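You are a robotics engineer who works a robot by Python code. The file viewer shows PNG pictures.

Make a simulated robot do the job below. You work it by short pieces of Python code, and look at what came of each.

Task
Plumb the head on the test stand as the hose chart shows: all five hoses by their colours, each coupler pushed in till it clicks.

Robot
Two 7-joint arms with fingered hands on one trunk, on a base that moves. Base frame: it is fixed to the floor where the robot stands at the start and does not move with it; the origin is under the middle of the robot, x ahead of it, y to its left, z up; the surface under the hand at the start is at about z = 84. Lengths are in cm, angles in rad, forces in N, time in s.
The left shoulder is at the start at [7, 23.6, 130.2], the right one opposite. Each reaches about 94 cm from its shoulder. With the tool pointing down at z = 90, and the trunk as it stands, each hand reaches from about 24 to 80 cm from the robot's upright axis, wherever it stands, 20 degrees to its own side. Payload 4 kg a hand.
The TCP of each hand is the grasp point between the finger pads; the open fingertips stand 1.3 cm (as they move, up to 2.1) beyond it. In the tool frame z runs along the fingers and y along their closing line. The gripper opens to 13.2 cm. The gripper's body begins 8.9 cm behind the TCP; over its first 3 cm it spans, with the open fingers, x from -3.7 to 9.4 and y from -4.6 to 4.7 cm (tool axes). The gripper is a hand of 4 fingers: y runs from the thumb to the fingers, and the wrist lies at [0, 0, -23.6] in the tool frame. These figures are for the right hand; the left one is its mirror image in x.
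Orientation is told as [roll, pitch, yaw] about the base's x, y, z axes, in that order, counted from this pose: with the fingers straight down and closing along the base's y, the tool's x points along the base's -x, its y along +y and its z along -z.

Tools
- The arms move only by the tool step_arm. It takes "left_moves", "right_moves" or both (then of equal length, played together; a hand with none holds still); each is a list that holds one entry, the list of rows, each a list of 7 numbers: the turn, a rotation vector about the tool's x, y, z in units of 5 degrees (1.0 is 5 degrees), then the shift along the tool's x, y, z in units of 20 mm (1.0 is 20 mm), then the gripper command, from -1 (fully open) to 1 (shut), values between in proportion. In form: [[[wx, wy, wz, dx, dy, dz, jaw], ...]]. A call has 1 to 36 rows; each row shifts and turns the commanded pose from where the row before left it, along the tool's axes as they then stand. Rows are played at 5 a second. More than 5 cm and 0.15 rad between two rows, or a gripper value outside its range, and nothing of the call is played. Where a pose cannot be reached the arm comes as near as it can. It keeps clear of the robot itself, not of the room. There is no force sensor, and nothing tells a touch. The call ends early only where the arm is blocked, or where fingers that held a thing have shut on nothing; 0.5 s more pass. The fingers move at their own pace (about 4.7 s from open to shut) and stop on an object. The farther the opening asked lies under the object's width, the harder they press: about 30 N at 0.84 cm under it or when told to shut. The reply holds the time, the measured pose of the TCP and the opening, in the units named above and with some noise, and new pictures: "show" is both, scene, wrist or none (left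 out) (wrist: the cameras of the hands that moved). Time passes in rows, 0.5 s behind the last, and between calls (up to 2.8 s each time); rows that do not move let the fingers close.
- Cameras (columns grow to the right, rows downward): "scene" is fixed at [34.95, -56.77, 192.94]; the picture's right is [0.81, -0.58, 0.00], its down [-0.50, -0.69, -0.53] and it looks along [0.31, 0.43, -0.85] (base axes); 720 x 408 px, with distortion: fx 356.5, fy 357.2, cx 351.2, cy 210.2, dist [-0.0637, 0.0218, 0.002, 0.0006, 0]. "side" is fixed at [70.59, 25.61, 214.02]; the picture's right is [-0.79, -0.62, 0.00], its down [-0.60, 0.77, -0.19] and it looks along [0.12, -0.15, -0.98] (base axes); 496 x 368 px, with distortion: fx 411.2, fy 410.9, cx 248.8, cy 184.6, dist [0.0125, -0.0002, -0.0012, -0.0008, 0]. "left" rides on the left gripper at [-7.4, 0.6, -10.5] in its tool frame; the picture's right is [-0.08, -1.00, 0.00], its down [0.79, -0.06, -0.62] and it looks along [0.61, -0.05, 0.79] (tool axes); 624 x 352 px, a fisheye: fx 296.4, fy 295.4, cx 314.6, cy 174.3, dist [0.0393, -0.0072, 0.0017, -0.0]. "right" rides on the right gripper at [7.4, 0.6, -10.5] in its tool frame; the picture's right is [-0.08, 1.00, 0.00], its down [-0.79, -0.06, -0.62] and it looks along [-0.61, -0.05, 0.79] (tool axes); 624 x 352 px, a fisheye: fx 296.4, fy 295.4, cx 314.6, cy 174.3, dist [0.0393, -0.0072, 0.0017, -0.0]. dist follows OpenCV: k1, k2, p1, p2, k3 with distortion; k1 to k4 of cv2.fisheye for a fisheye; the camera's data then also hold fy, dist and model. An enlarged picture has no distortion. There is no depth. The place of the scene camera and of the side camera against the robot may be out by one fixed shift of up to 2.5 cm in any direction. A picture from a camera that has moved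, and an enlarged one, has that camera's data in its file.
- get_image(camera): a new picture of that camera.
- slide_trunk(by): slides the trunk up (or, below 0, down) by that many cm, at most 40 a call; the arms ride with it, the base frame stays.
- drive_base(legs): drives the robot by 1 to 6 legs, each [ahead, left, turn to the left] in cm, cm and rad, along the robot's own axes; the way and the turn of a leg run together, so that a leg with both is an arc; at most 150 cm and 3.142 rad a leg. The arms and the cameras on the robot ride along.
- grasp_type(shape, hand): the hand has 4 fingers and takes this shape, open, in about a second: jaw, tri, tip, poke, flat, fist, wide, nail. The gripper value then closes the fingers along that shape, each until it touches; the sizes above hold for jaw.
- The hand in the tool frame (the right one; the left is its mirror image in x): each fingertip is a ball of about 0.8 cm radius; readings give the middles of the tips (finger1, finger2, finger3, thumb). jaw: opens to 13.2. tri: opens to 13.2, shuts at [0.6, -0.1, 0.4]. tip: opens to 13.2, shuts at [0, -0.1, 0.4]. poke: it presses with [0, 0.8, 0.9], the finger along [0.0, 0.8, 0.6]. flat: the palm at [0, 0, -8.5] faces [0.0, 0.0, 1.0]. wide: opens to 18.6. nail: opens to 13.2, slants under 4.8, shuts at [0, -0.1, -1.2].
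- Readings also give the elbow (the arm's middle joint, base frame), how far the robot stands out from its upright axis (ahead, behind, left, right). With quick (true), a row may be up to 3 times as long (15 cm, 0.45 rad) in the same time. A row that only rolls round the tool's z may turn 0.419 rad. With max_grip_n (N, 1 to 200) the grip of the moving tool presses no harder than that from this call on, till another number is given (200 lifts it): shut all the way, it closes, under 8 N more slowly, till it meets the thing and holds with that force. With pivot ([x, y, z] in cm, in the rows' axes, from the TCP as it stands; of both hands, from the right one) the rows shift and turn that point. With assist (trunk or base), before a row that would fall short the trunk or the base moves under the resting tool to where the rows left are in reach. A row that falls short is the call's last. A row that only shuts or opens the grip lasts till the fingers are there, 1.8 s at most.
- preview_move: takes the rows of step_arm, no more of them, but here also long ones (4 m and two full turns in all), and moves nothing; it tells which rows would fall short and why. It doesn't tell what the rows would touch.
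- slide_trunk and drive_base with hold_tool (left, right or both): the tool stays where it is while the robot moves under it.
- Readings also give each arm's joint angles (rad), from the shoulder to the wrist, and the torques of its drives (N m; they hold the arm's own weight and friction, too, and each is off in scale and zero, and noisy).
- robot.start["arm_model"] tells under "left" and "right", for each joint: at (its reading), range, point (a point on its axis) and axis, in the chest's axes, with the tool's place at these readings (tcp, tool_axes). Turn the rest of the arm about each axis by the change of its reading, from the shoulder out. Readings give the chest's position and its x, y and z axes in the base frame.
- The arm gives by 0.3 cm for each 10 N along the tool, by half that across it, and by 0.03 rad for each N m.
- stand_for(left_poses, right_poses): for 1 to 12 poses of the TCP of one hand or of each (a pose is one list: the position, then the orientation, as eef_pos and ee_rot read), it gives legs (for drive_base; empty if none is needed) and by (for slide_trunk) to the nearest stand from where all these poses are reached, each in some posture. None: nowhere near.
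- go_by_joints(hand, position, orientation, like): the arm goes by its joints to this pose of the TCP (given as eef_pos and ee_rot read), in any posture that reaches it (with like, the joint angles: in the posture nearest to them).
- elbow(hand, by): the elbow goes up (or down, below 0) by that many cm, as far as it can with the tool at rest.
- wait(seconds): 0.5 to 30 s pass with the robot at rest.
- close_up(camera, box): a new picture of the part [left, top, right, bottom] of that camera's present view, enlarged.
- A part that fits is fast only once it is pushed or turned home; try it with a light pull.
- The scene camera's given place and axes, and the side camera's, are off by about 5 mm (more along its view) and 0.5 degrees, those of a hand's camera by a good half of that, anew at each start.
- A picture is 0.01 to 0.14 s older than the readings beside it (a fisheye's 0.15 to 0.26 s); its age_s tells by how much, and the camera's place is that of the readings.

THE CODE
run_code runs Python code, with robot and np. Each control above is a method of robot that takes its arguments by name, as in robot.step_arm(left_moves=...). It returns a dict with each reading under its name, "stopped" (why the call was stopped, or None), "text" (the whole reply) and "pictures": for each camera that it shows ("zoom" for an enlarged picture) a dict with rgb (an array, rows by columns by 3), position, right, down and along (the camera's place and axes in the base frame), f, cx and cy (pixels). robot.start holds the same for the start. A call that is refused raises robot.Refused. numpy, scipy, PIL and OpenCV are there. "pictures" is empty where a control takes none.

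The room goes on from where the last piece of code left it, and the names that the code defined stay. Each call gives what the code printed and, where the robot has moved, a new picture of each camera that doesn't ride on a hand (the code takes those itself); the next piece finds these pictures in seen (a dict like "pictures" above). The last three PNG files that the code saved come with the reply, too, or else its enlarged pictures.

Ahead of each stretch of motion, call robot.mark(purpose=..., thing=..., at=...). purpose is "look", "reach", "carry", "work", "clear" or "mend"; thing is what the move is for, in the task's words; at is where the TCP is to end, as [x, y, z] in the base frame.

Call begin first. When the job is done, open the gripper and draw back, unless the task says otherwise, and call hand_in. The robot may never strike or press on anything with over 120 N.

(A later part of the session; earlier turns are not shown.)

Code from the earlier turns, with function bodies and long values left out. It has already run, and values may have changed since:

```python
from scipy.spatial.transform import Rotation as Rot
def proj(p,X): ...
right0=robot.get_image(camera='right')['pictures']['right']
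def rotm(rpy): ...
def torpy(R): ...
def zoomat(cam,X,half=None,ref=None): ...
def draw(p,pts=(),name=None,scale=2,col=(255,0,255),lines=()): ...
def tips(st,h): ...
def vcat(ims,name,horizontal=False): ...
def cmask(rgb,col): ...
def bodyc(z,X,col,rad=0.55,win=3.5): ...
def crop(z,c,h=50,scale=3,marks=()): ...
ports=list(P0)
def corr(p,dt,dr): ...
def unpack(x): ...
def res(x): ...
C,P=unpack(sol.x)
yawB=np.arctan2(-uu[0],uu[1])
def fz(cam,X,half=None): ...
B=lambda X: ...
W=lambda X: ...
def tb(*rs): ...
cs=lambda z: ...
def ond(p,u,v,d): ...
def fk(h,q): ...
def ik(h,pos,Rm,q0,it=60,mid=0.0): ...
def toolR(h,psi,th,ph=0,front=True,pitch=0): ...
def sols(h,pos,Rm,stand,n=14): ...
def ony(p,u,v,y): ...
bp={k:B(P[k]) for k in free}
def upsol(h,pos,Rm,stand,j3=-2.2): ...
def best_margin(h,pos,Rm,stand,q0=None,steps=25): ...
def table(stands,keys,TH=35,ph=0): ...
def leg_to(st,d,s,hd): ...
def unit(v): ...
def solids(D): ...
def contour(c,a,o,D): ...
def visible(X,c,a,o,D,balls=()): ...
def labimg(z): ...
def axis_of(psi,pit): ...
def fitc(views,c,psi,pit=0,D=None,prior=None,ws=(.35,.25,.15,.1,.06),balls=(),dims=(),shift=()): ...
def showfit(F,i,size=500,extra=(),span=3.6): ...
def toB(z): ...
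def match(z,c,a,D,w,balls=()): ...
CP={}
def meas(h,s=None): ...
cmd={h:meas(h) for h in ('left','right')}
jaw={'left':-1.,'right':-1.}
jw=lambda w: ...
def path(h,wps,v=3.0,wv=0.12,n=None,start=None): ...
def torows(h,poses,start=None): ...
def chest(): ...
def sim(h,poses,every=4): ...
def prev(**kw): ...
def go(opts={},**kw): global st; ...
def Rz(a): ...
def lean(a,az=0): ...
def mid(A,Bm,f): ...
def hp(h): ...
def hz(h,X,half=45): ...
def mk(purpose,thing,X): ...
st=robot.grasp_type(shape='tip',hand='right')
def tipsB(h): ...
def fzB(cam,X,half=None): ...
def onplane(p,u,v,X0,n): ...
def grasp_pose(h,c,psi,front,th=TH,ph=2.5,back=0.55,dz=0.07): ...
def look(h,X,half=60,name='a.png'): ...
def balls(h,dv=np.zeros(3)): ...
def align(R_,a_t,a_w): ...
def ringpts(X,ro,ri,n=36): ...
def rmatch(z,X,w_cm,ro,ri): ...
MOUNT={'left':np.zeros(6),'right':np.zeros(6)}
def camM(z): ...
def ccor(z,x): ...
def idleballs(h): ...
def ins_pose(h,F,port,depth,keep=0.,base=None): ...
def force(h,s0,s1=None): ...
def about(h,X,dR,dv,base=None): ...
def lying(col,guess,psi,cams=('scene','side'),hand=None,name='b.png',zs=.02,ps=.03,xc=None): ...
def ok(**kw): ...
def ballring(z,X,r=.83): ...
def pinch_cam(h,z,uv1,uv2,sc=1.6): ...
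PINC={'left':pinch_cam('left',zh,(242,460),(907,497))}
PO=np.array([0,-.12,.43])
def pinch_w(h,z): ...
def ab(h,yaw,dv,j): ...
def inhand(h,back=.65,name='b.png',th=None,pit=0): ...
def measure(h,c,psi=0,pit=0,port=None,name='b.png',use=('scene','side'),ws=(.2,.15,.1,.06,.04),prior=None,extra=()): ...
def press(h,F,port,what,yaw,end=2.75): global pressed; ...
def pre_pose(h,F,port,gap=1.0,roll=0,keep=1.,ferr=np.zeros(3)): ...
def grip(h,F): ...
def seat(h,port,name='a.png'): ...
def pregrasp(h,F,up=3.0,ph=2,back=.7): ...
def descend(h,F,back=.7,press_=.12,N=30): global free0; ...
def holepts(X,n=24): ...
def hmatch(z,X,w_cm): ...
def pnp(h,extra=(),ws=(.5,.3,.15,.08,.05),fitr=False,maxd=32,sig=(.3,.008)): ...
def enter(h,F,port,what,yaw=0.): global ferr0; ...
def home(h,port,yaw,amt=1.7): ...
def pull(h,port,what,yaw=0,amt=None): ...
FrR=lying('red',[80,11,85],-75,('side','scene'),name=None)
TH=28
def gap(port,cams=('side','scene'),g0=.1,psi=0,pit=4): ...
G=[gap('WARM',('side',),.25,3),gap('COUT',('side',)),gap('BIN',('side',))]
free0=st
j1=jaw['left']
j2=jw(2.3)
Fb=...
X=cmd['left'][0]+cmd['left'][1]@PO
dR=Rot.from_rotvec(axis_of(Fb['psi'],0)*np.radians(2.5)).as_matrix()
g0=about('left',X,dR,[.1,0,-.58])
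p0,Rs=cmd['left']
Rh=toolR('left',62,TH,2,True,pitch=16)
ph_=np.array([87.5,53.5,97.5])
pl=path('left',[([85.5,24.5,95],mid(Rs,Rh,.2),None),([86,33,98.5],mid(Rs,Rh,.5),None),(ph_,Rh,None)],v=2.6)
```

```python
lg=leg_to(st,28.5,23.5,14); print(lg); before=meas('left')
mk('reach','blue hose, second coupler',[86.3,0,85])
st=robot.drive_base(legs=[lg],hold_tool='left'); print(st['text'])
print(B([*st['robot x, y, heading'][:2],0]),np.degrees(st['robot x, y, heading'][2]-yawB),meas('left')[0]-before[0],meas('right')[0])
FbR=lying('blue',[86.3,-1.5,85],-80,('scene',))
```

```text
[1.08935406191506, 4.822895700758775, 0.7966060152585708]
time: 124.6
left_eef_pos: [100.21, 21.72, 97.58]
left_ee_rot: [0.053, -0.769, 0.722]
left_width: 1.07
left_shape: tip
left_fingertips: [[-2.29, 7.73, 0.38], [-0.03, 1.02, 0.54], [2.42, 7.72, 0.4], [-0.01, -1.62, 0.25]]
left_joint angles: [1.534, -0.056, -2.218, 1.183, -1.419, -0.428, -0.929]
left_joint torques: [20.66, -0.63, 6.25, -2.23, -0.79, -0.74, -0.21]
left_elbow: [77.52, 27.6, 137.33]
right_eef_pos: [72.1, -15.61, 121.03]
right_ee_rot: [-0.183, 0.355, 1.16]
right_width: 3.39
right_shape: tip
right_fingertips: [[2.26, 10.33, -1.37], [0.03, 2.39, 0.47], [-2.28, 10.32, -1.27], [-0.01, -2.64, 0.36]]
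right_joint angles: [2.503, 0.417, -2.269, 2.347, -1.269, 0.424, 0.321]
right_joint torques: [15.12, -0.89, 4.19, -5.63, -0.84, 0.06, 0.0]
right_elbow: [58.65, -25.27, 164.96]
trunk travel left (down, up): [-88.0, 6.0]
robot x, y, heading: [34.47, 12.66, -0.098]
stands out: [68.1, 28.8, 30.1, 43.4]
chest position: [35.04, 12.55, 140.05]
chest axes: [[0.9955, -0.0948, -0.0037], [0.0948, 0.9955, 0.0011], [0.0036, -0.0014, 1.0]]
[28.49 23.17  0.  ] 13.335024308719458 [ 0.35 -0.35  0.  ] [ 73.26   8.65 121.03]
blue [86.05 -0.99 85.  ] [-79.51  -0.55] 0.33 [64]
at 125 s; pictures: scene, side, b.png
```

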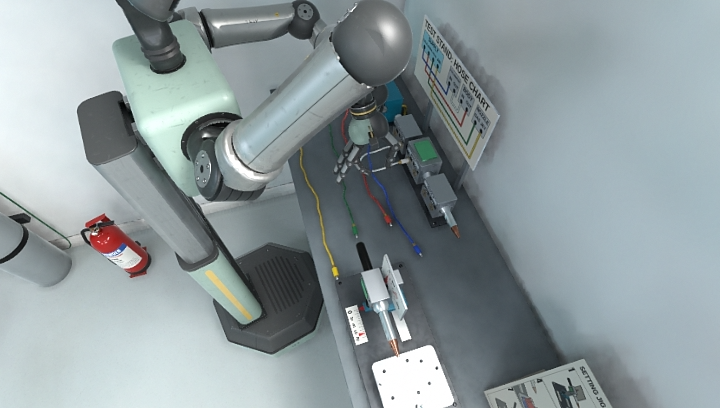

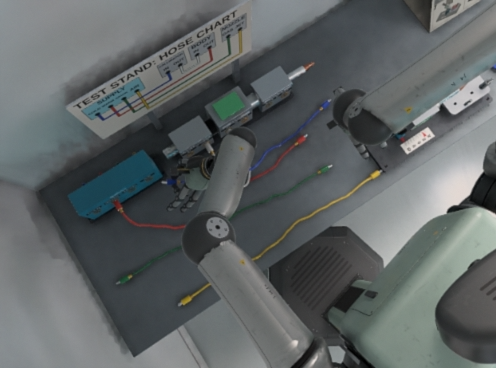

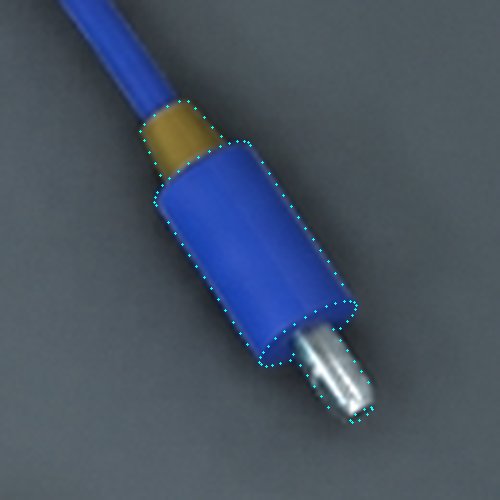

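```python
cmd={h:meas(h) for h in ('left','right')}
MOUNT['right']=np.r_[camM(right0).T@C['right'][0],camM(right0).T@C['right'][1]]
T=tipsB('right'); zr=ccor(hz('right',(T[1]+T[3])/2,90),MOUNT['right'])
draw(zr,[],'a.png',1.6,lines=[ballring(zr,T[1]),ballring(zr,T[3])]); print((proj(zr,T[[1,3]])+.5)*1.6-.5)
draw(ccor(hp('right'),MOUNT['right']),[FbR['c'],FrR['c'],CP['greenR']['c'],CP['yelR']['c']]+[bp[k] for k in ports],'b.png')
TH=42
def pregrasp(h,F,up=3.0,ph=2.5,back=.75,mis=0):
    R_=toolR(h,np.degrees(F['psi'])+(mis if h=='left' else -mis),TH,ph,True); return F['c']-back*axis_of(F['psi'],0)-R_@(PO+[0,-.1,0])+[0,0,up],R_
Fp=dict(c=FbR['c']+[-.4,2.5,0],psi=FbR['psi'])
gp,Rg=pregrasp('right',Fp,mis=2); p0,Rs=cmd['right']
pr=path('right',[([81,4.5,101],mid(Rs,Rg,.7),jw(2.8)),(gp,Rg,None)],v=3.6); sim('right',pr+[(gp-[0,0,3],Rg,0)],3); print(ok(right=pr+[(gp-[0,0,3],Rg,0)]))
```

```text
[[805.2  473.23]
 [229.7  521.38]]
0 [ 2.42  0.41 -2.27  2.3  -1.31  0.38  0.28] err 0.000 elbow [ 66.15  -4.25 163.36] wrist [ 66.55  19.19 147.69]
3 [ 2.09  0.34 -2.35  2.08 -1.39  0.17  0.13] err 0.000 elbow [ 72.53  -0.45 154.66] wrist [ 73.    21.46 136.92]
6 [ 1.78  0.27 -2.4   1.74 -1.42  0.03 -0.06] err 0.000 elbow [ 75.49   2.81 144.71] wrist [ 78.59  22.84 125.09]
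9 [ 1.48  0.17 -2.43  1.28 -1.4  -0.05 -0.3 ] err 0.000 elbow [ 75.09   6.15 134.41] wrist [ 83.    23.4  113.56]
11 [ 1.34  0.13 -2.41  1.07 -1.39 -0.09 -0.4 ] err 0.000 elbow [ 73.81   7.26 129.69] wrist [ 83.88  23.36 108.84]
True
at 125 s; pictures: scene, side, a.png, b.png
```

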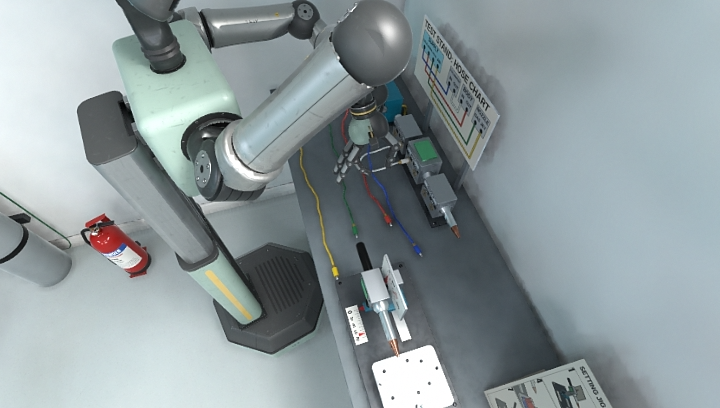

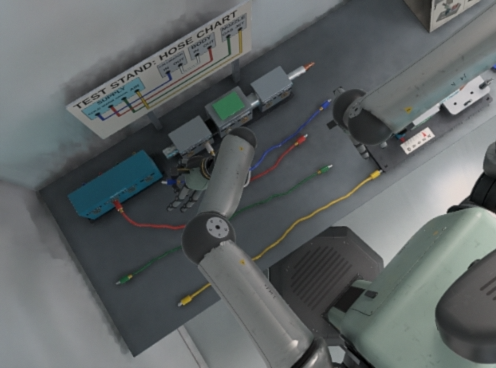

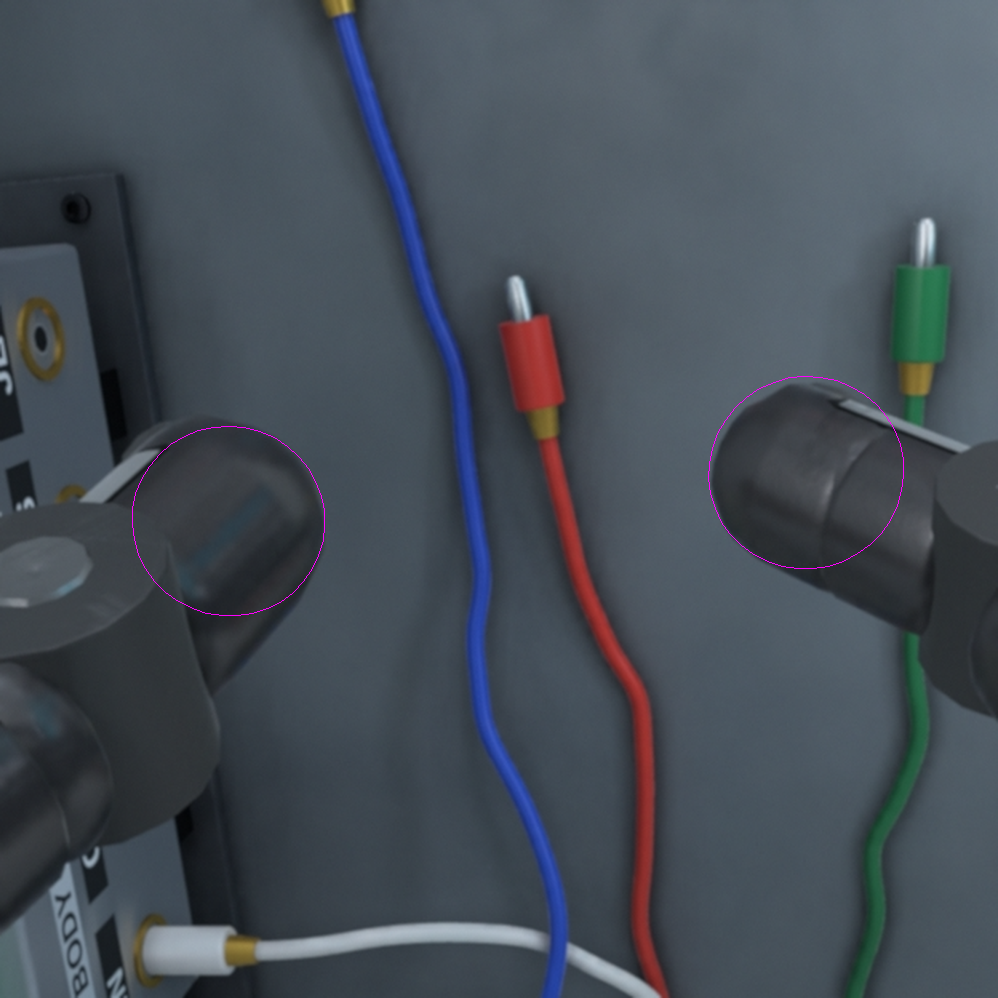

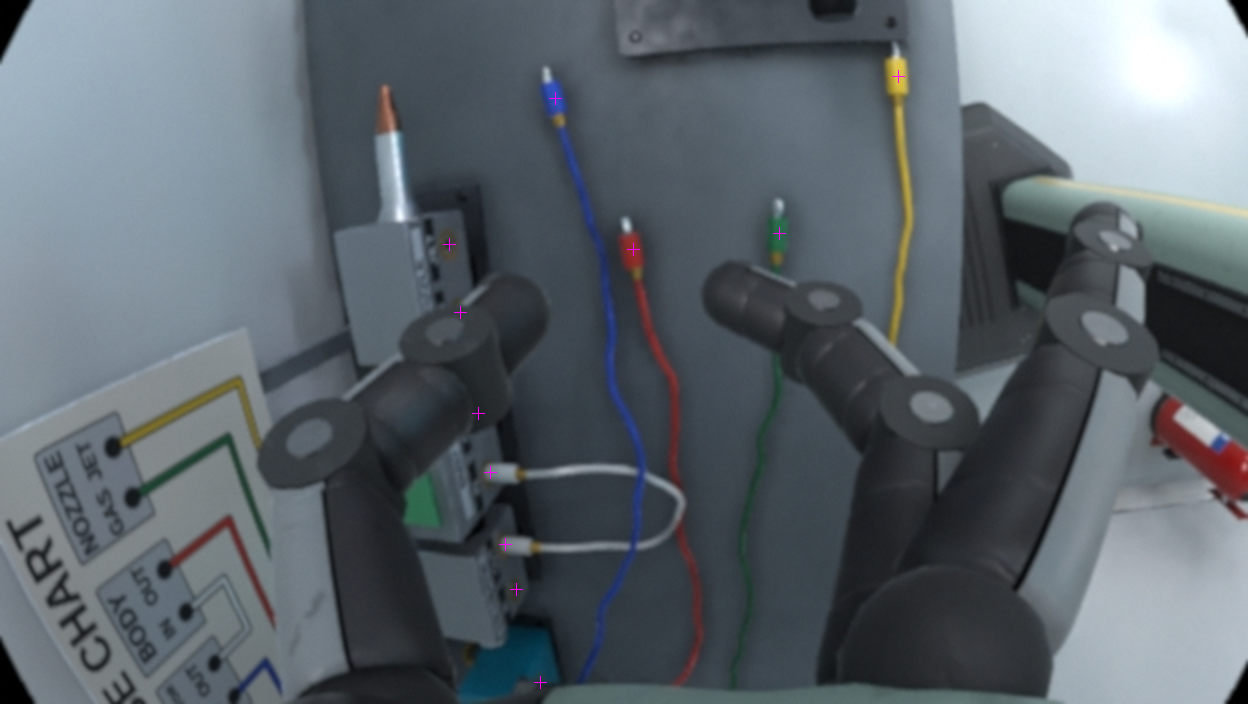

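```python
PINC['right']=camM(zr).T@((T[1]+T[3])/2-zr['position']); print(PINC)
Fp=dict(c=FbR['c']+[-.4,2.2,0],psi=FbR['psi']); gp,Rg=pregrasp('right',Fp,up=3.5,mis=2); p0,Rs=cmd['right']
pr=path('right',[([81,4.2,101],mid(Rs,Rg,.7),jw(2.8)),(gp,Rg,None)],v=3.2)
pl=path('left',[([88,55,97],toolR('left',38,28,2,True,pitch=12),None)],n=8); pl+=[pl[-1]]*(len(pr)-8)
sim('left',pl,7)
if ok(left=pl,right=pr):
    mk('reach','blue hose, second coupler',gp-[0,0,3.5]); go(left=pl,right=pr)
    FbR=lying('blue',Fp['c'],-80,(),hand='right',zs=.3); print('pinch-coupler',pinch_w('right',FbR['views'][0])-FbR['c'],tipsB('right')); draw(hp('right'),[],'c.png')
```

```text
{'left': array([ 0.14, -1.25, 13.4 ]), 'right': array([-0.09, -1.05, 13.32])}
0 [ 1.53 -0.03 -2.2   1.19 -1.4  -0.45 -0.98] err 0.000 elbow [ 64.35  52.14 136.74] wrist [ 80.88  35.07 121.56]
7 [ 1.54  0.29 -2.11  1.51 -1.14 -0.69 -1.45] err 0.000 elbow [ 61.28  62.68 137.46] wrist [ 76.95  44.32 122.89]
11 [ 1.48  0.33 -2.01  1.5  -1.18 -0.75 -1.5 ] err 0.000 elbow [ 60.62  63.64 135.82] wrist [ 77.17  44.82 122.9 ]
left t 127.9 rows 12 at [88.02 55.08 96.9 ] err [ 0.02  0.08 -0.1 ] [-0.01 -0.1   0.28] w 0.96 tips [[-2.29, 7.73, 0.38], [-0.04, 1.16, 0.51], [2.42, 7.72, 0.4], [0.05, -1.52, 0.36]]
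   q [1.602, 0.246, -2.208, 1.543, -1.107, -0.641, -1.363] tq [20.7, -0.39, 7.9, -0.96, -0.21, -0.88, -0.15] elbow [ 61.89  61.76 139.53] chest z 140.03
right t 127.9 rows 12 at [85.18  2.51 88.99] err [-0.09  0.31  0.16] [ 0.1   0.16 -0.27] w 2.67 tips [[2.37, 10.09, -1.12], [0.03, 2.14, 0.48], [-2.28, 10.07, -1.09], [0.05, -2.26, 0.4]]
   q [1.499, 0.112, -2.55, 1.283, -1.314, 0.037, -0.274] tq [22.92, -0.69, 2.59, -3.22, -1.64, 0.06, -0.07] elbow [ 74.84   7.74 135.07] chest z 140.03
["left joints allow a turn about the tool's z of: [1.745, -6.283]", "right joints allow a turn about the tool's z of: [3.316, -2.618]"]
blue [85.22  2.61 84.92] [-76.34   0.28] 0.3 [73]
pinch-coupler [ 0.1  -0.41  3.61] [[75.46  0.08 91.87]
 [83.1   1.86 88.75]
 [74.85  3.46 88.75]
 [87.45  2.53 88.62]]
at 128 s; pictures: scene, side, b.png, c.png
```

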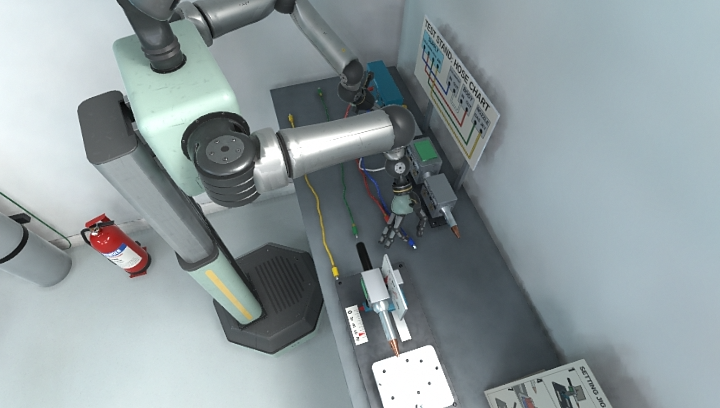

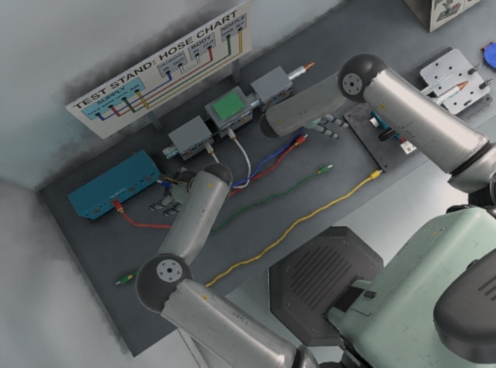

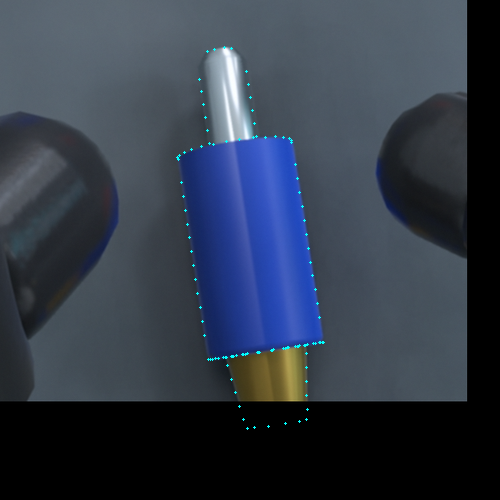

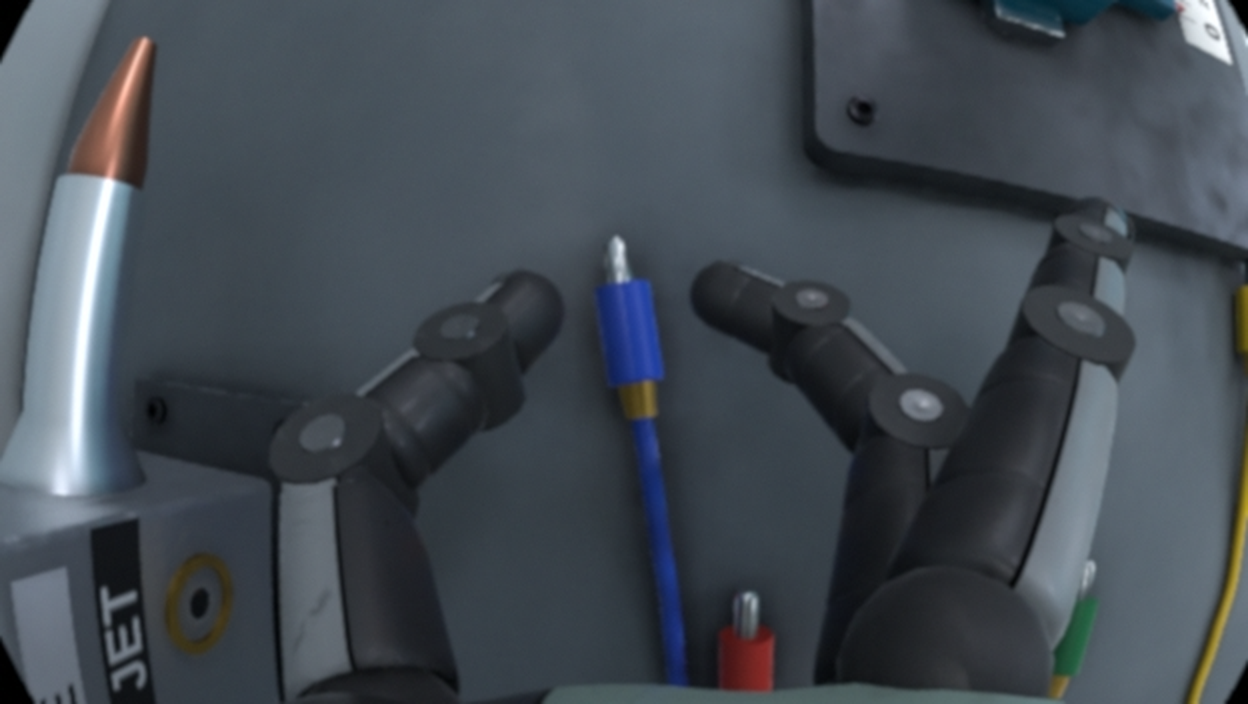

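```python
def descend(h,F,back=.75,press_=.08,N=30,mis=0.,lift=True):
    global free0
    free0=st; z=F['views'][0]; R_=cmd[h][1]; sx=-1 if h=='left' else 1
    ah=R_@[sx*np.cos(np.radians(TH)),0,np.sin(np.radians(TH))]; dy=np.degrees(F['psi']-np.arctan2(ah[1],ah[0]))-sx*mis
    dv=F['c']-back*axis_of(F['psi'],0)+.25*R_[:,1]*[1,1,0]-[0,0,press_]-pinch_w(h,z); print('correct',dv,dy)
    j=jaw[h]; pl=[ab(h,dy*.5,dv*[.5,.5,.22],j),ab(h,dy*.9,dv*[.9,.9,.58],j),ab(h,dy,dv*[1,1,.85],j),ab(h,dy,dv,j)]+[ab(h,dy,dv,1.)]*5
    if lift: pl+=[ab(h,dy,dv+[0,0,.8],1.),ab(h,dy,dv+[0,0,2.6],1.)]
    if not ok(**{h:pl}): return None
    go(**{h:pl},opts=dict(max_grip_n=N)); print('F',force(h,free0))
    return inhand(h,back=back)
FiR=descend('right',FbR,mis=2)
```

```text
correct [-0.52  1.1  -3.69] 3.168743018854787
right t 131.8 rows 11 at [84.68  3.57 87.91] err [-0.05  0.28  0.17] [ 0.07 -0.01  0.04] w 0.91 tips [[2.34, 7.5, 0.48], [0.05, 1.08, 0.48], [-2.23, 7.73, 0.39], [0.03, -1.42, 0.26]]
   q [1.463, 0.106, -2.51, 1.281, -1.337, -0.037, -0.291] tq [21.27, -0.7, 2.66, -3.17, -1.73, -0.04, -0.12] elbow [ 74.84   8.01 133.74] chest z 140.0
["right joints allow a turn about the tool's z of: [3.316, -2.618]"]
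F [-0.12 -0.81 -1.08]
in hand [85.06  2.56 87.19] [-75.16   2.23] rms 0.51 [48] pinch back 0.80 up 0.30
at 132 s; pictures: scene, side, b.png
```

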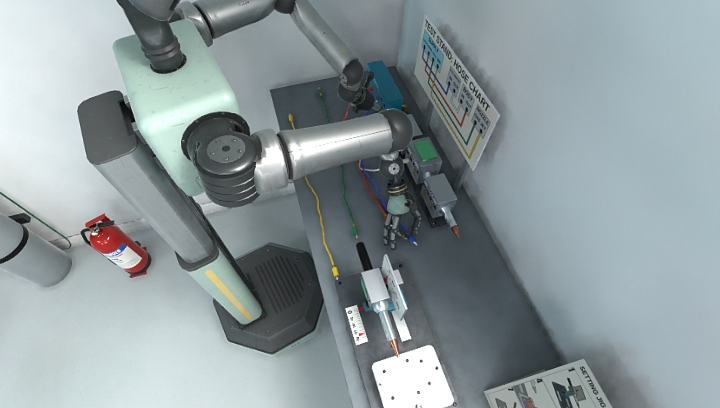

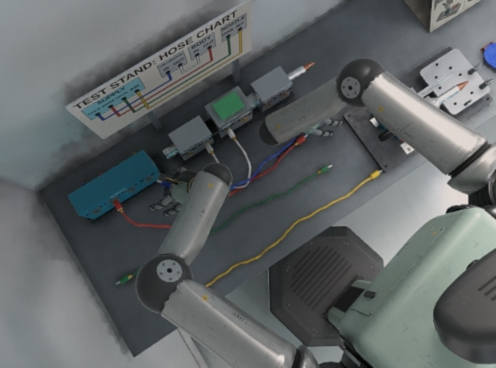

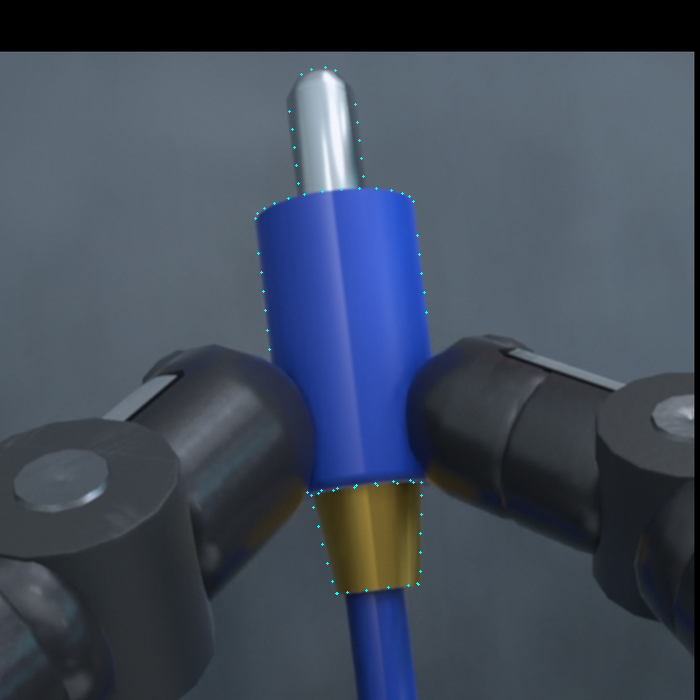

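```python
FiL=inhand('left',back=.6,th=28,name='a.png')
eL=meas('left')[0]-cmd['left'][0]; eR=meas('right')[0]-cmd['right'][0]
pL,RL=pre_pose('left',FiL,'COLD',keep=0,ferr=eL,gap=1.1); pR,RR=pre_pose('right',FiR,'CIN',keep=0,ferr=eR,roll=-14,gap=1.1)
p0,Rs=cmd['right']
pr=path('right',[([84.5,9,94],mid(Rs,RR,.15),None),([87,27,97.5],mid(Rs,RR,.6),None),(pR+[-.6,-2,4.5],mid(Rs,RR,.96),None),(pR,RR,None)],v=2.6)
p0,Rs=cmd['left']
pl=path('left',[([88.7,68,97.5],mid(Rs,RL,.55),None),(pL+[-.4,-1.7,4.2],mid(Rs,RL,.93),None),(pL,RL,None)],n=len(pr))
sim('left',pl+[(pL+[3.8,0,0],RL,1)]); sim('right',pr+[(pR+[3.8,0,0],RR,1)])
print(ok(left=pl+[(pL+[3.8,0,0],RL,1.)],right=pr+[(pR+[3.8,0,0],RR,1.)]))
print([round(float(np.linalg.norm(a[0]-b[0]))) for a,b in zip(pl,pr)]); print(pR+np.array(st['right_fingertips'])@RR.T)
```

```text
in hand [88.86 55.42 96.39] [36.45 13.88] rms 0.46 [44] pinch back 0.62 up 0.28
0 [ 1.59  0.28 -2.19  1.53 -1.08 -0.64 -1.43] err 0.000 elbow [ 61.49  62.59 138.91] wrist [ 76.67  44.92 123.02]
4 [ 1.59  0.5  -2.14  1.58 -0.9  -0.62 -1.84] err 0.000 elbow [ 57.46  69.19 138.99] wrist [ 75.79  53.74 124.14]
8 [ 1.57  0.68 -2.08  1.54 -0.76 -0.5  -2.24] err 0.000 elbow [ 53.21  73.73 138.39] wrist [ 74.89  62.02 124.68]
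12 [ 1.52  0.79 -2.01  1.4  -0.68 -0.27 -2.63] err 0.000 elbow [ 50.29  76.01 137.34] wrist [ 74.74  69.85 124.73]
16 [ 1.44  0.78 -1.95  1.18 -0.66 -0.07 -2.89] err 0.000 elbow [ 50.27  75.79 135.51] wrist [ 75.56  74.92 123.07]
20 [ 1.35  0.58 -1.94  0.8  -0.62  0.1  -2.99] err 0.000 elbow [ 54.75  70.99 132.09] wrist [ 79.7   75.1  119.62]
0 [ 1.46  0.12 -2.47  1.28 -1.37 -0.06 -0.32] err 0.000 elbow [ 74.71   8.03 133.83] wrist [ 81.47  24.8  112.2 ]
4 [ 1.58 -0.   -2.42  1.42 -1.47 -0.07 -0.39] err 0.000 elbow [ 74.21  12.25 138.09] wrist [ 77.24  31.53 117.74]
8 [ 1.61 -0.21 -2.41  1.32 -1.47 -0.08 -0.64] err 0.000 elbow [ 71.44  18.87 139.08] wrist [ 73.57  39.28 119.73]
12 [ 1.55 -0.37 -2.36  1.08 -1.44 -0.18 -1.03] err 0.000 elbow [ 68.14  23.64 137.05] wrist [ 71.63  46.11 120.37]
16 [ 1.23 -0.4  -1.77  0.6  -1.41 -0.88 -1.8 ] err 0.000 elbow [ 65.11  24.72 129.22] wrist [ 75.51  49.56 120.86]
20 [ 1.04 -0.4  -1.44  0.37 -0.66 -1.15 -2.74] err 0.000 elbow [ 63.11  24.28 124.87] wrist [ 78.34  45.61 114.47]
right hand would fall short: row 17, 18, 19, 20 (row 17: the arm would meet the robot's body; short by 1.7 cm and 0.052 rad; the last pose is in reach with the trunk moved by -25.0 cm; with assist the robot looks for a place from which the rows are in reach)
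left fingertips at the last pose, as now bent (base frame): [[118.1, 49.4, 92.4], [114.2, 43.8, 91.0], [114.2, 50.8, 90.4], [113.3, 41.4, 91.1]]
right fingertips at the last pose, as now bent (base frame): [[102.2, 5.0, 94.7], [102.8, 11.0, 91.3], [98.6, 5.4, 91.7], [103.6, 13.4, 90.7]]
False
[52, 52, 51, 51, 50, 49, 48, 46, 45, 44, 43, 42, 40, 39, 37, 36, 34, 34, 33, 33]
[[91.5  37.75 94.52]
 [90.09 43.56 91.26]
 [87.92 36.9  91.81]
 [90.07 46.01 90.7 ]]
at 132 s; pictures: scene, side, a.png
```

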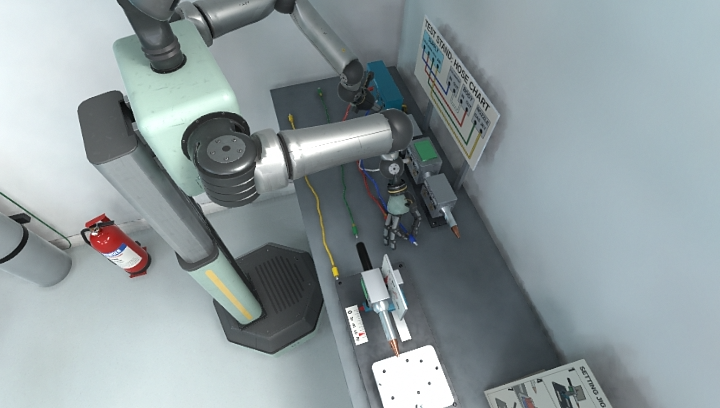

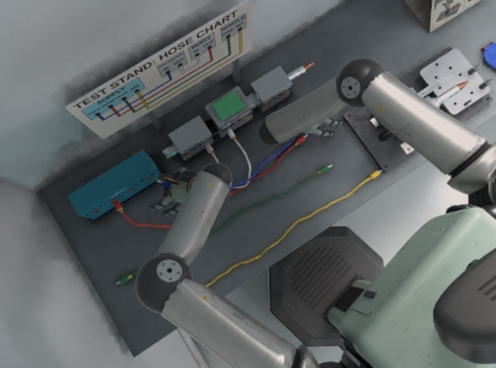

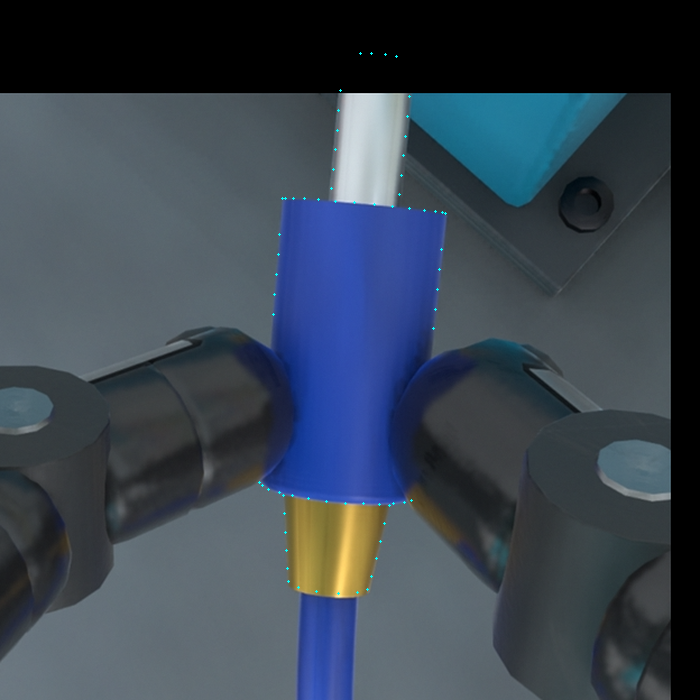

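```python
rem=[('left','COLD',pL+[3,0,0],RL),('right','CIN',pR+[3,0,0],RR),('left','WARM',bp['WARM']-[2,0,0],toolR('left',2,45,16)),('left','greenL',bp['greenL'],toolR('left',88,42,2.5)),('left','yelL',bp['yelL'],toolR('left',92,42,2.5)),('left','AIR',bp['AIR']-[2,0,0],toolR('left',2,42,16)),
('right','redR',FrR['c'],toolR('right',-84,42,2.5)),('right','greenR',[69,14,85],toolR('right',-94,42,2.5)),('right','yelR',[59,8,85],toolR('right',-92,42,2.5)),('right','JET',bp['JET']-[2,0,0],toolR('right',-2,42,2.5)),('right','now',*cmd['right']),('left','now',*cmd['left'])]
for stand in ([28.5,23.2,140,13.3],[31.5,26.5,140,24],[31,26,140,20],[30,28,140,22],[30,30,140,18],[32,24,140,24],[29,27,140,24]):
    o=[]
    for h,k,p,R_ in rem:
        m,q,el=best_margin(h,np.array(p),R_,np.array(stand,float)); o.append('%s %.2f'%(k,m)+(' (j2 %.2f j4 %.2f j7 %.2f el %.0f)'%(q[1],q[3],q[6],el[1]) if k in('COLD','CIN') else ''))
    print(stand,' '.join(o))
```

```text
[28.5, 23.2, 140, 13.3] COLD 0.24 (j2 0.56 j4 0.86 j7 -2.76 el 71) CIN 0.05 (j2 -0.34 j4 0.50 j7 -2.95 el 22) WARM 0.18 greenL 0.31 yelL 0.09 AIR 0.31 redR 0.04 greenR 0.07 yelR 0.09 JET 0.65 now 0.09 now 0.36
[31.5, 26.5, 140, 24] COLD 0.27 (j2 0.32 j4 0.85 j7 -2.73 el 72) CIN 0.16 (j2 -0.25 j4 0.90 j7 -1.43 el 30) WARM 0.20 greenL 0.28 yelL 0.06 AIR 0.36 redR 0.10 greenR 0.12 yelR 0.09 JET 0.52 now 0.09 now 0.35
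[31, 26, 140, 20] COLD 0.27 (j2 0.43 j4 0.93 j7 -2.73 el 73) CIN 0.36 (j2 -0.03 j4 0.97 j7 -2.64 el 19) WARM 0.20 greenL 0.28 yelL 0.06 AIR 0.36 redR 0.09 greenR 0.10 yelR 0.10 JET 0.57 now 0.09 now 0.34
[30, 28, 140, 22] COLD 0.29 (j2 0.33 j4 0.86 j7 -2.70 el 73) CIN 0.17 (j2 -0.21 j4 0.87 j7 -1.55 el 30) WARM 0.20 greenL 0.26 yelL 0.06 AIR 0.36 redR 0.09 greenR 0.12 yelR 0.07 JET 0.50 now 0.10 now 0.34
[30, 30, 140, 18] COLD 0.30 (j2 0.44 j4 1.02 j7 -2.66 el 76) CIN 0.18 (j2 -0.21 j4 0.86 j7 -1.64 el 29) WARM 0.22 greenL 0.22 yelL 0.04 AIR 0.40 redR 0.07 greenR 0.10 yelR 0.06 JET 0.51 now 0.09 now 0.30
[32, 24, 140, 24] COLD 0.24 (j2 0.34 j4 0.80 j7 -2.77 el 70) CIN 0.38 (j2 -0.02 j4 0.96 j7 -2.52 el 19) WARM 0.19 greenL 0.30 yelL 0.08 AIR 0.31 redR 0.08 greenR 0.10 yelR 0.12 JET 0.53 now 0.07 now 0.36
[29, 27, 140, 24] COLD 0.26 (j2 0.22 j4 0.66 j7 -2.74 el 70) CIN 0.19 (j2 -0.19 j4 0.83 j7 -1.57 el 30) WARM 0.20 greenL 0.29 yelL 0.08 AIR 0.37 redR 0.09 greenR 0.12 yelR 0.08 JET 0.54 now 0.11 now 0.35
at 132 s; pictures: none, as the robot has not moved
```

```python
lg=leg_to(st,31,26.5,22); print(lg)
mk('carry','blue hose couplers to COLD and COLLIMATOR IN',pR)
st=robot.drive_base(legs=[lg],hold_tool='both'); print(st['stopped'],st['left_width'],st['right_width'])
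print(B([*st['robot x, y, heading'][:2],0]),np.degrees(st['robot x, y, heading'][2]-yawB),meas('left')[0],meas('right')[0])
cmd={h:meas(h) for h in ('left','right')}
FiL=inhand('left',back=.6,th=28,name=None); FiR=inhand('right',back=.8,name=None)
pL,RL=pre_pose('left',FiL,'COLD',keep=0,gap=1.2); pR,RR=pre_pose('right',FiR,'CIN',keep=0,roll=-13,gap=1.2)
p0,Rs=cmd['right']
pr=path('right',[([84.5,9,94],mid(Rs,RR,.15),None),([87,27,97.5],mid(Rs,RR,.6),None),(pR+[-.6,-2,4.5],mid(Rs,RR,.96),None),(pR,RR,None)],v=2.6)
p0,Rs=cmd['left']
pl=path('left',[([88.7,68,97.5],mid(Rs,RL,.55),None),(pL+[-.4,-1.7,4.2],mid(Rs,RL,.93),None),(pL,RL,None)],n=len(pr))
sim('left',pl+[(pL+[3.9,0,0],RL,1)]); sim('right',pr+[(pR+[3.9,0,0],RR,1)])
print(ok(left=pl+[(pL+[4.2,0,0],RL,1.)],right=pr+[(pR+[4.2,0,0],RR,1.)]))
```

```text
[3.4033093978641755, 2.4192485850035785, 0.15323235541811717]
None 0.95 0.91
[31.15 26.66  0.  ] 21.98668701519489 [88.08 54.88 96.98] [84.73  3.42 87.82]
in hand [88.86 55.3  96.43] [36.11 14.11] rms 0.49 [43] pinch back 0.62 up 0.29
in hand [85.22  2.27 87.27] [-75.03   2.15] rms 0.49 [46] pinch back 0.83 up 0.35
0 [ 1.55  0.05 -2.13  1.45 -1.14 -0.64 -1.43] err 0.000 elbow [ 61.19  63.16 137.68] wrist [ 76.72  44.78 122.98]
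4 [ 1.56  0.27 -2.1   1.52 -0.96 -0.62 -1.79] err 0.000 elbow [ 57.86  69.85 138.22] wrist [ 75.97  53.46 124.13]
8 [ 1.56  0.45 -2.06  1.51 -0.8  -0.51 -2.18] err 0.000 elbow [ 54.    74.75 138.14] wrist [ 75.17  61.8  124.75]
12 [ 1.53  0.56 -2.02  1.39 -0.71 -0.3  -2.56] err 0.000 elbow [ 51.    77.53 137.48] wrist [ 74.97  69.79 124.8 ]
16 [ 1.47  0.57 -2.    1.2  -0.66 -0.1  -2.82] err 0.000 elbow [ 50.63  77.61 135.73] wrist [ 75.69  74.99 123.07]
20 [ 1.37  0.38 -2.    0.81 -0.63  0.07 -2.93] err 0.000 elbow [ 54.73  72.65 132.19] wrist [ 79.83  75.18 119.61]
0 [ 1.5   0.4  -2.5   1.59 -1.35 -0.18 -0.15] err 0.000 elbow [ 80.98   8.77 135.24] wrist [ 82.31  24.98 112.21]
4 [ 1.62  0.26 -2.45  1.74 -1.47 -0.16 -0.18] err 0.000 elbow [ 80.74  13.73 139.21] wrist [ 77.78  31.74 117.72]
8 [ 1.67  0.03 -2.43  1.68 -1.47 -0.14 -0.39] err 0.000 elbow [ 78.36  21.39 141.  ] wrist [ 73.91  39.39 119.76]
12 [ 1.64 -0.13 -2.37  1.5  -1.47 -0.21 -0.72] err 0.000 elbow [ 75.6   26.48 140.  ] wrist [ 71.57  46.24 120.29]
16 [ 1.55 -0.25 -2.31  1.25 -1.41 -0.33 -1.11] err 0.000 elbow [ 72.96  29.8  137.2 ] wrist [ 70.96  51.9  119.8 ]
20 [ 1.38 -0.27 -2.32  0.89 -1.26 -0.4  -1.45] err 0.000 elbow [ 71.54  30.1  131.79] wrist [ 75.84  52.85 115.7 ]
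True
at 134 s; pictures: scene, side, 541_zoom.png, 543_zoom.png
```

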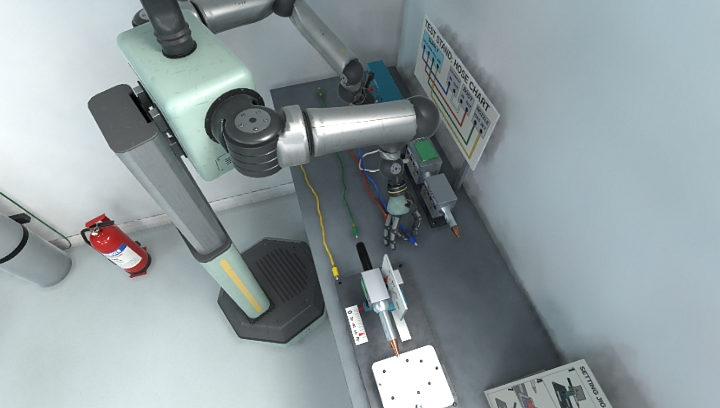

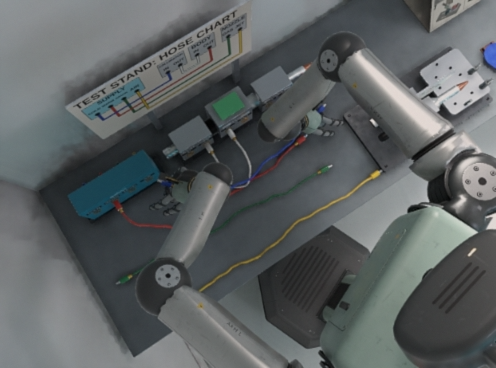

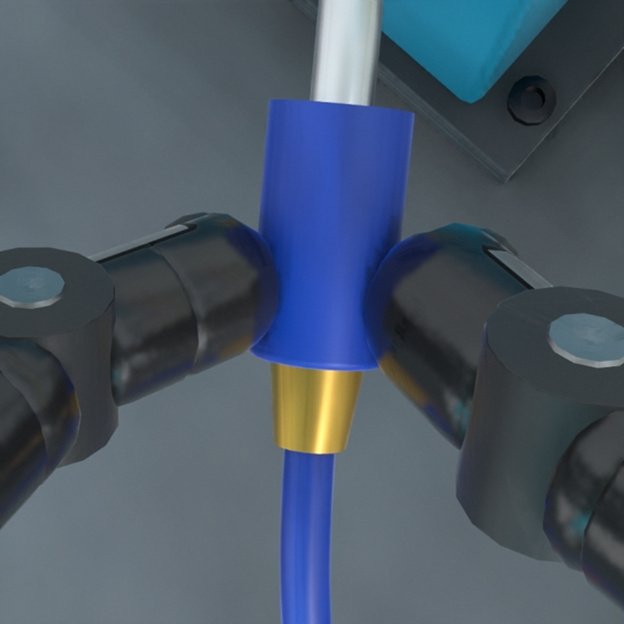

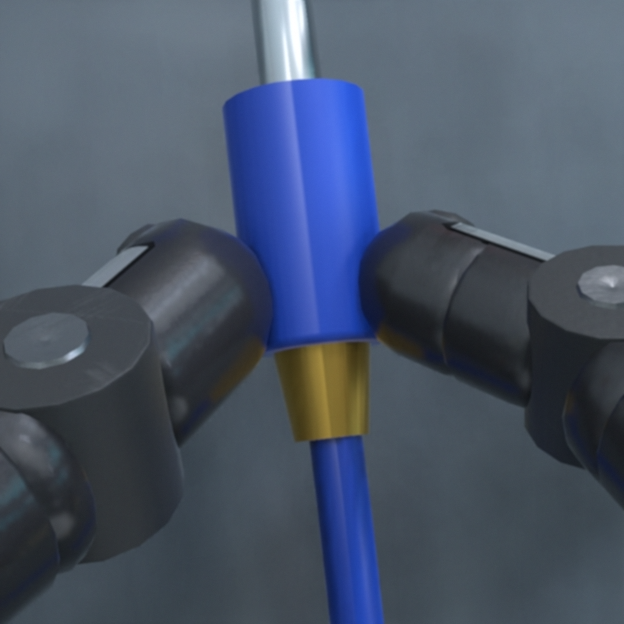

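```python
go(left=pl,right=pr); free0=st
FL=measure('left',bp['COLD']-[4.0,0,0],port='COLD',use=(),ws=(.35,.3,.2,.15,.1,.06,.04),prior=[1,1,.3,.3,.15],name='a.png'); grip('left',FL)
FR=measure('right',bp['CIN']-[4.0,0,0],port='CIN',use=(),ws=(.35,.3,.2,.15,.1,.06,.04),prior=[1,1,.3,.3,.15],name='b.png'); grip('right',FR)
vcat([draw(hp('left'),[]),draw(hp('right'),[])],'c.png'); print(tipsB('right'))
```

```text
left t 139.4 rows 20 at [89.7  77.41 91.28] err [-0.04  0.06 -0.15] [-0.17 -0.08  0.12] w 0.96 tips [[-2.29, 7.73, 0.38], [-0.04, 1.16, 0.51], [2.42, 7.72, 0.4], [0.05, -1.52, 0.36]]
   q [1.508, 0.492, -2.239, 1.124, -0.494, 0.01, -2.728] tq [22.39, -0.06, 7.59, -2.63, 1.02, -0.32, -0.23] elbow [ 52.75  76.3  136.29] chest z 139.86
right t 139.4 rows 20 at [89.23 44.67 91.21] err [-0.02  0.01 -0.09] [ 0.09 -0.27  0.01] w 0.91 tips [[2.3, 7.76, 0.34], [0.05, 1.08, 0.48], [-2.27, 7.74, 0.39], [0.03, -1.42, 0.26]]
   q [1.396, -0.271, -2.279, 1.049, -1.356, -0.457, -1.293] tq [20.99, -1.59, 3.98, -2.94, -0.98, -0.54, -0.06] elbow [ 71.65  29.98 132.41] chest z 139.86
["left joints allow a turn about the tool's z of: [0.524, -6.283]", "right joints allow a turn about the tool's z of: [4.363, -1.745]"]
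pnp left [ 0.01  0.28 -0.15] [-0.17 -0.24  0.12] {'COLD': 34, 'WARM': 38, 'ARGON': 35} {'COLD': 24, 'ARGON': 23} [] rms 0.69
fit [90.58 77.03 90.56] [0.38 0.06] rms 0.49 [45] tip [-1.09 -0.19 -0.12]
pinch back 0.63 up 0.45
pnp right [ 0.16  0.08 -0.06] [-0.33  0.03  0.08] {'AIR': 47, 'CIN': 53, 'COUT': 38, 'BIN': 34, 'BOUT': 39} {'AIR': 24, 'CIN': 24, 'BOUT': 24} [] rms 0.71
fit [90.31 44.5  90.66] [0.24 1.31] rms 0.48 [47] tip [-1.36 -0.18  0.04]
pinch back 0.83 up 0.38
[[90.8  37.43 94.49]
 [89.52 43.52 91.18]
 [87.34 36.83 91.58]
 [89.49 45.98 90.66]]
at 139 s; pictures: scene, side, a.png, b.png, c.png
```

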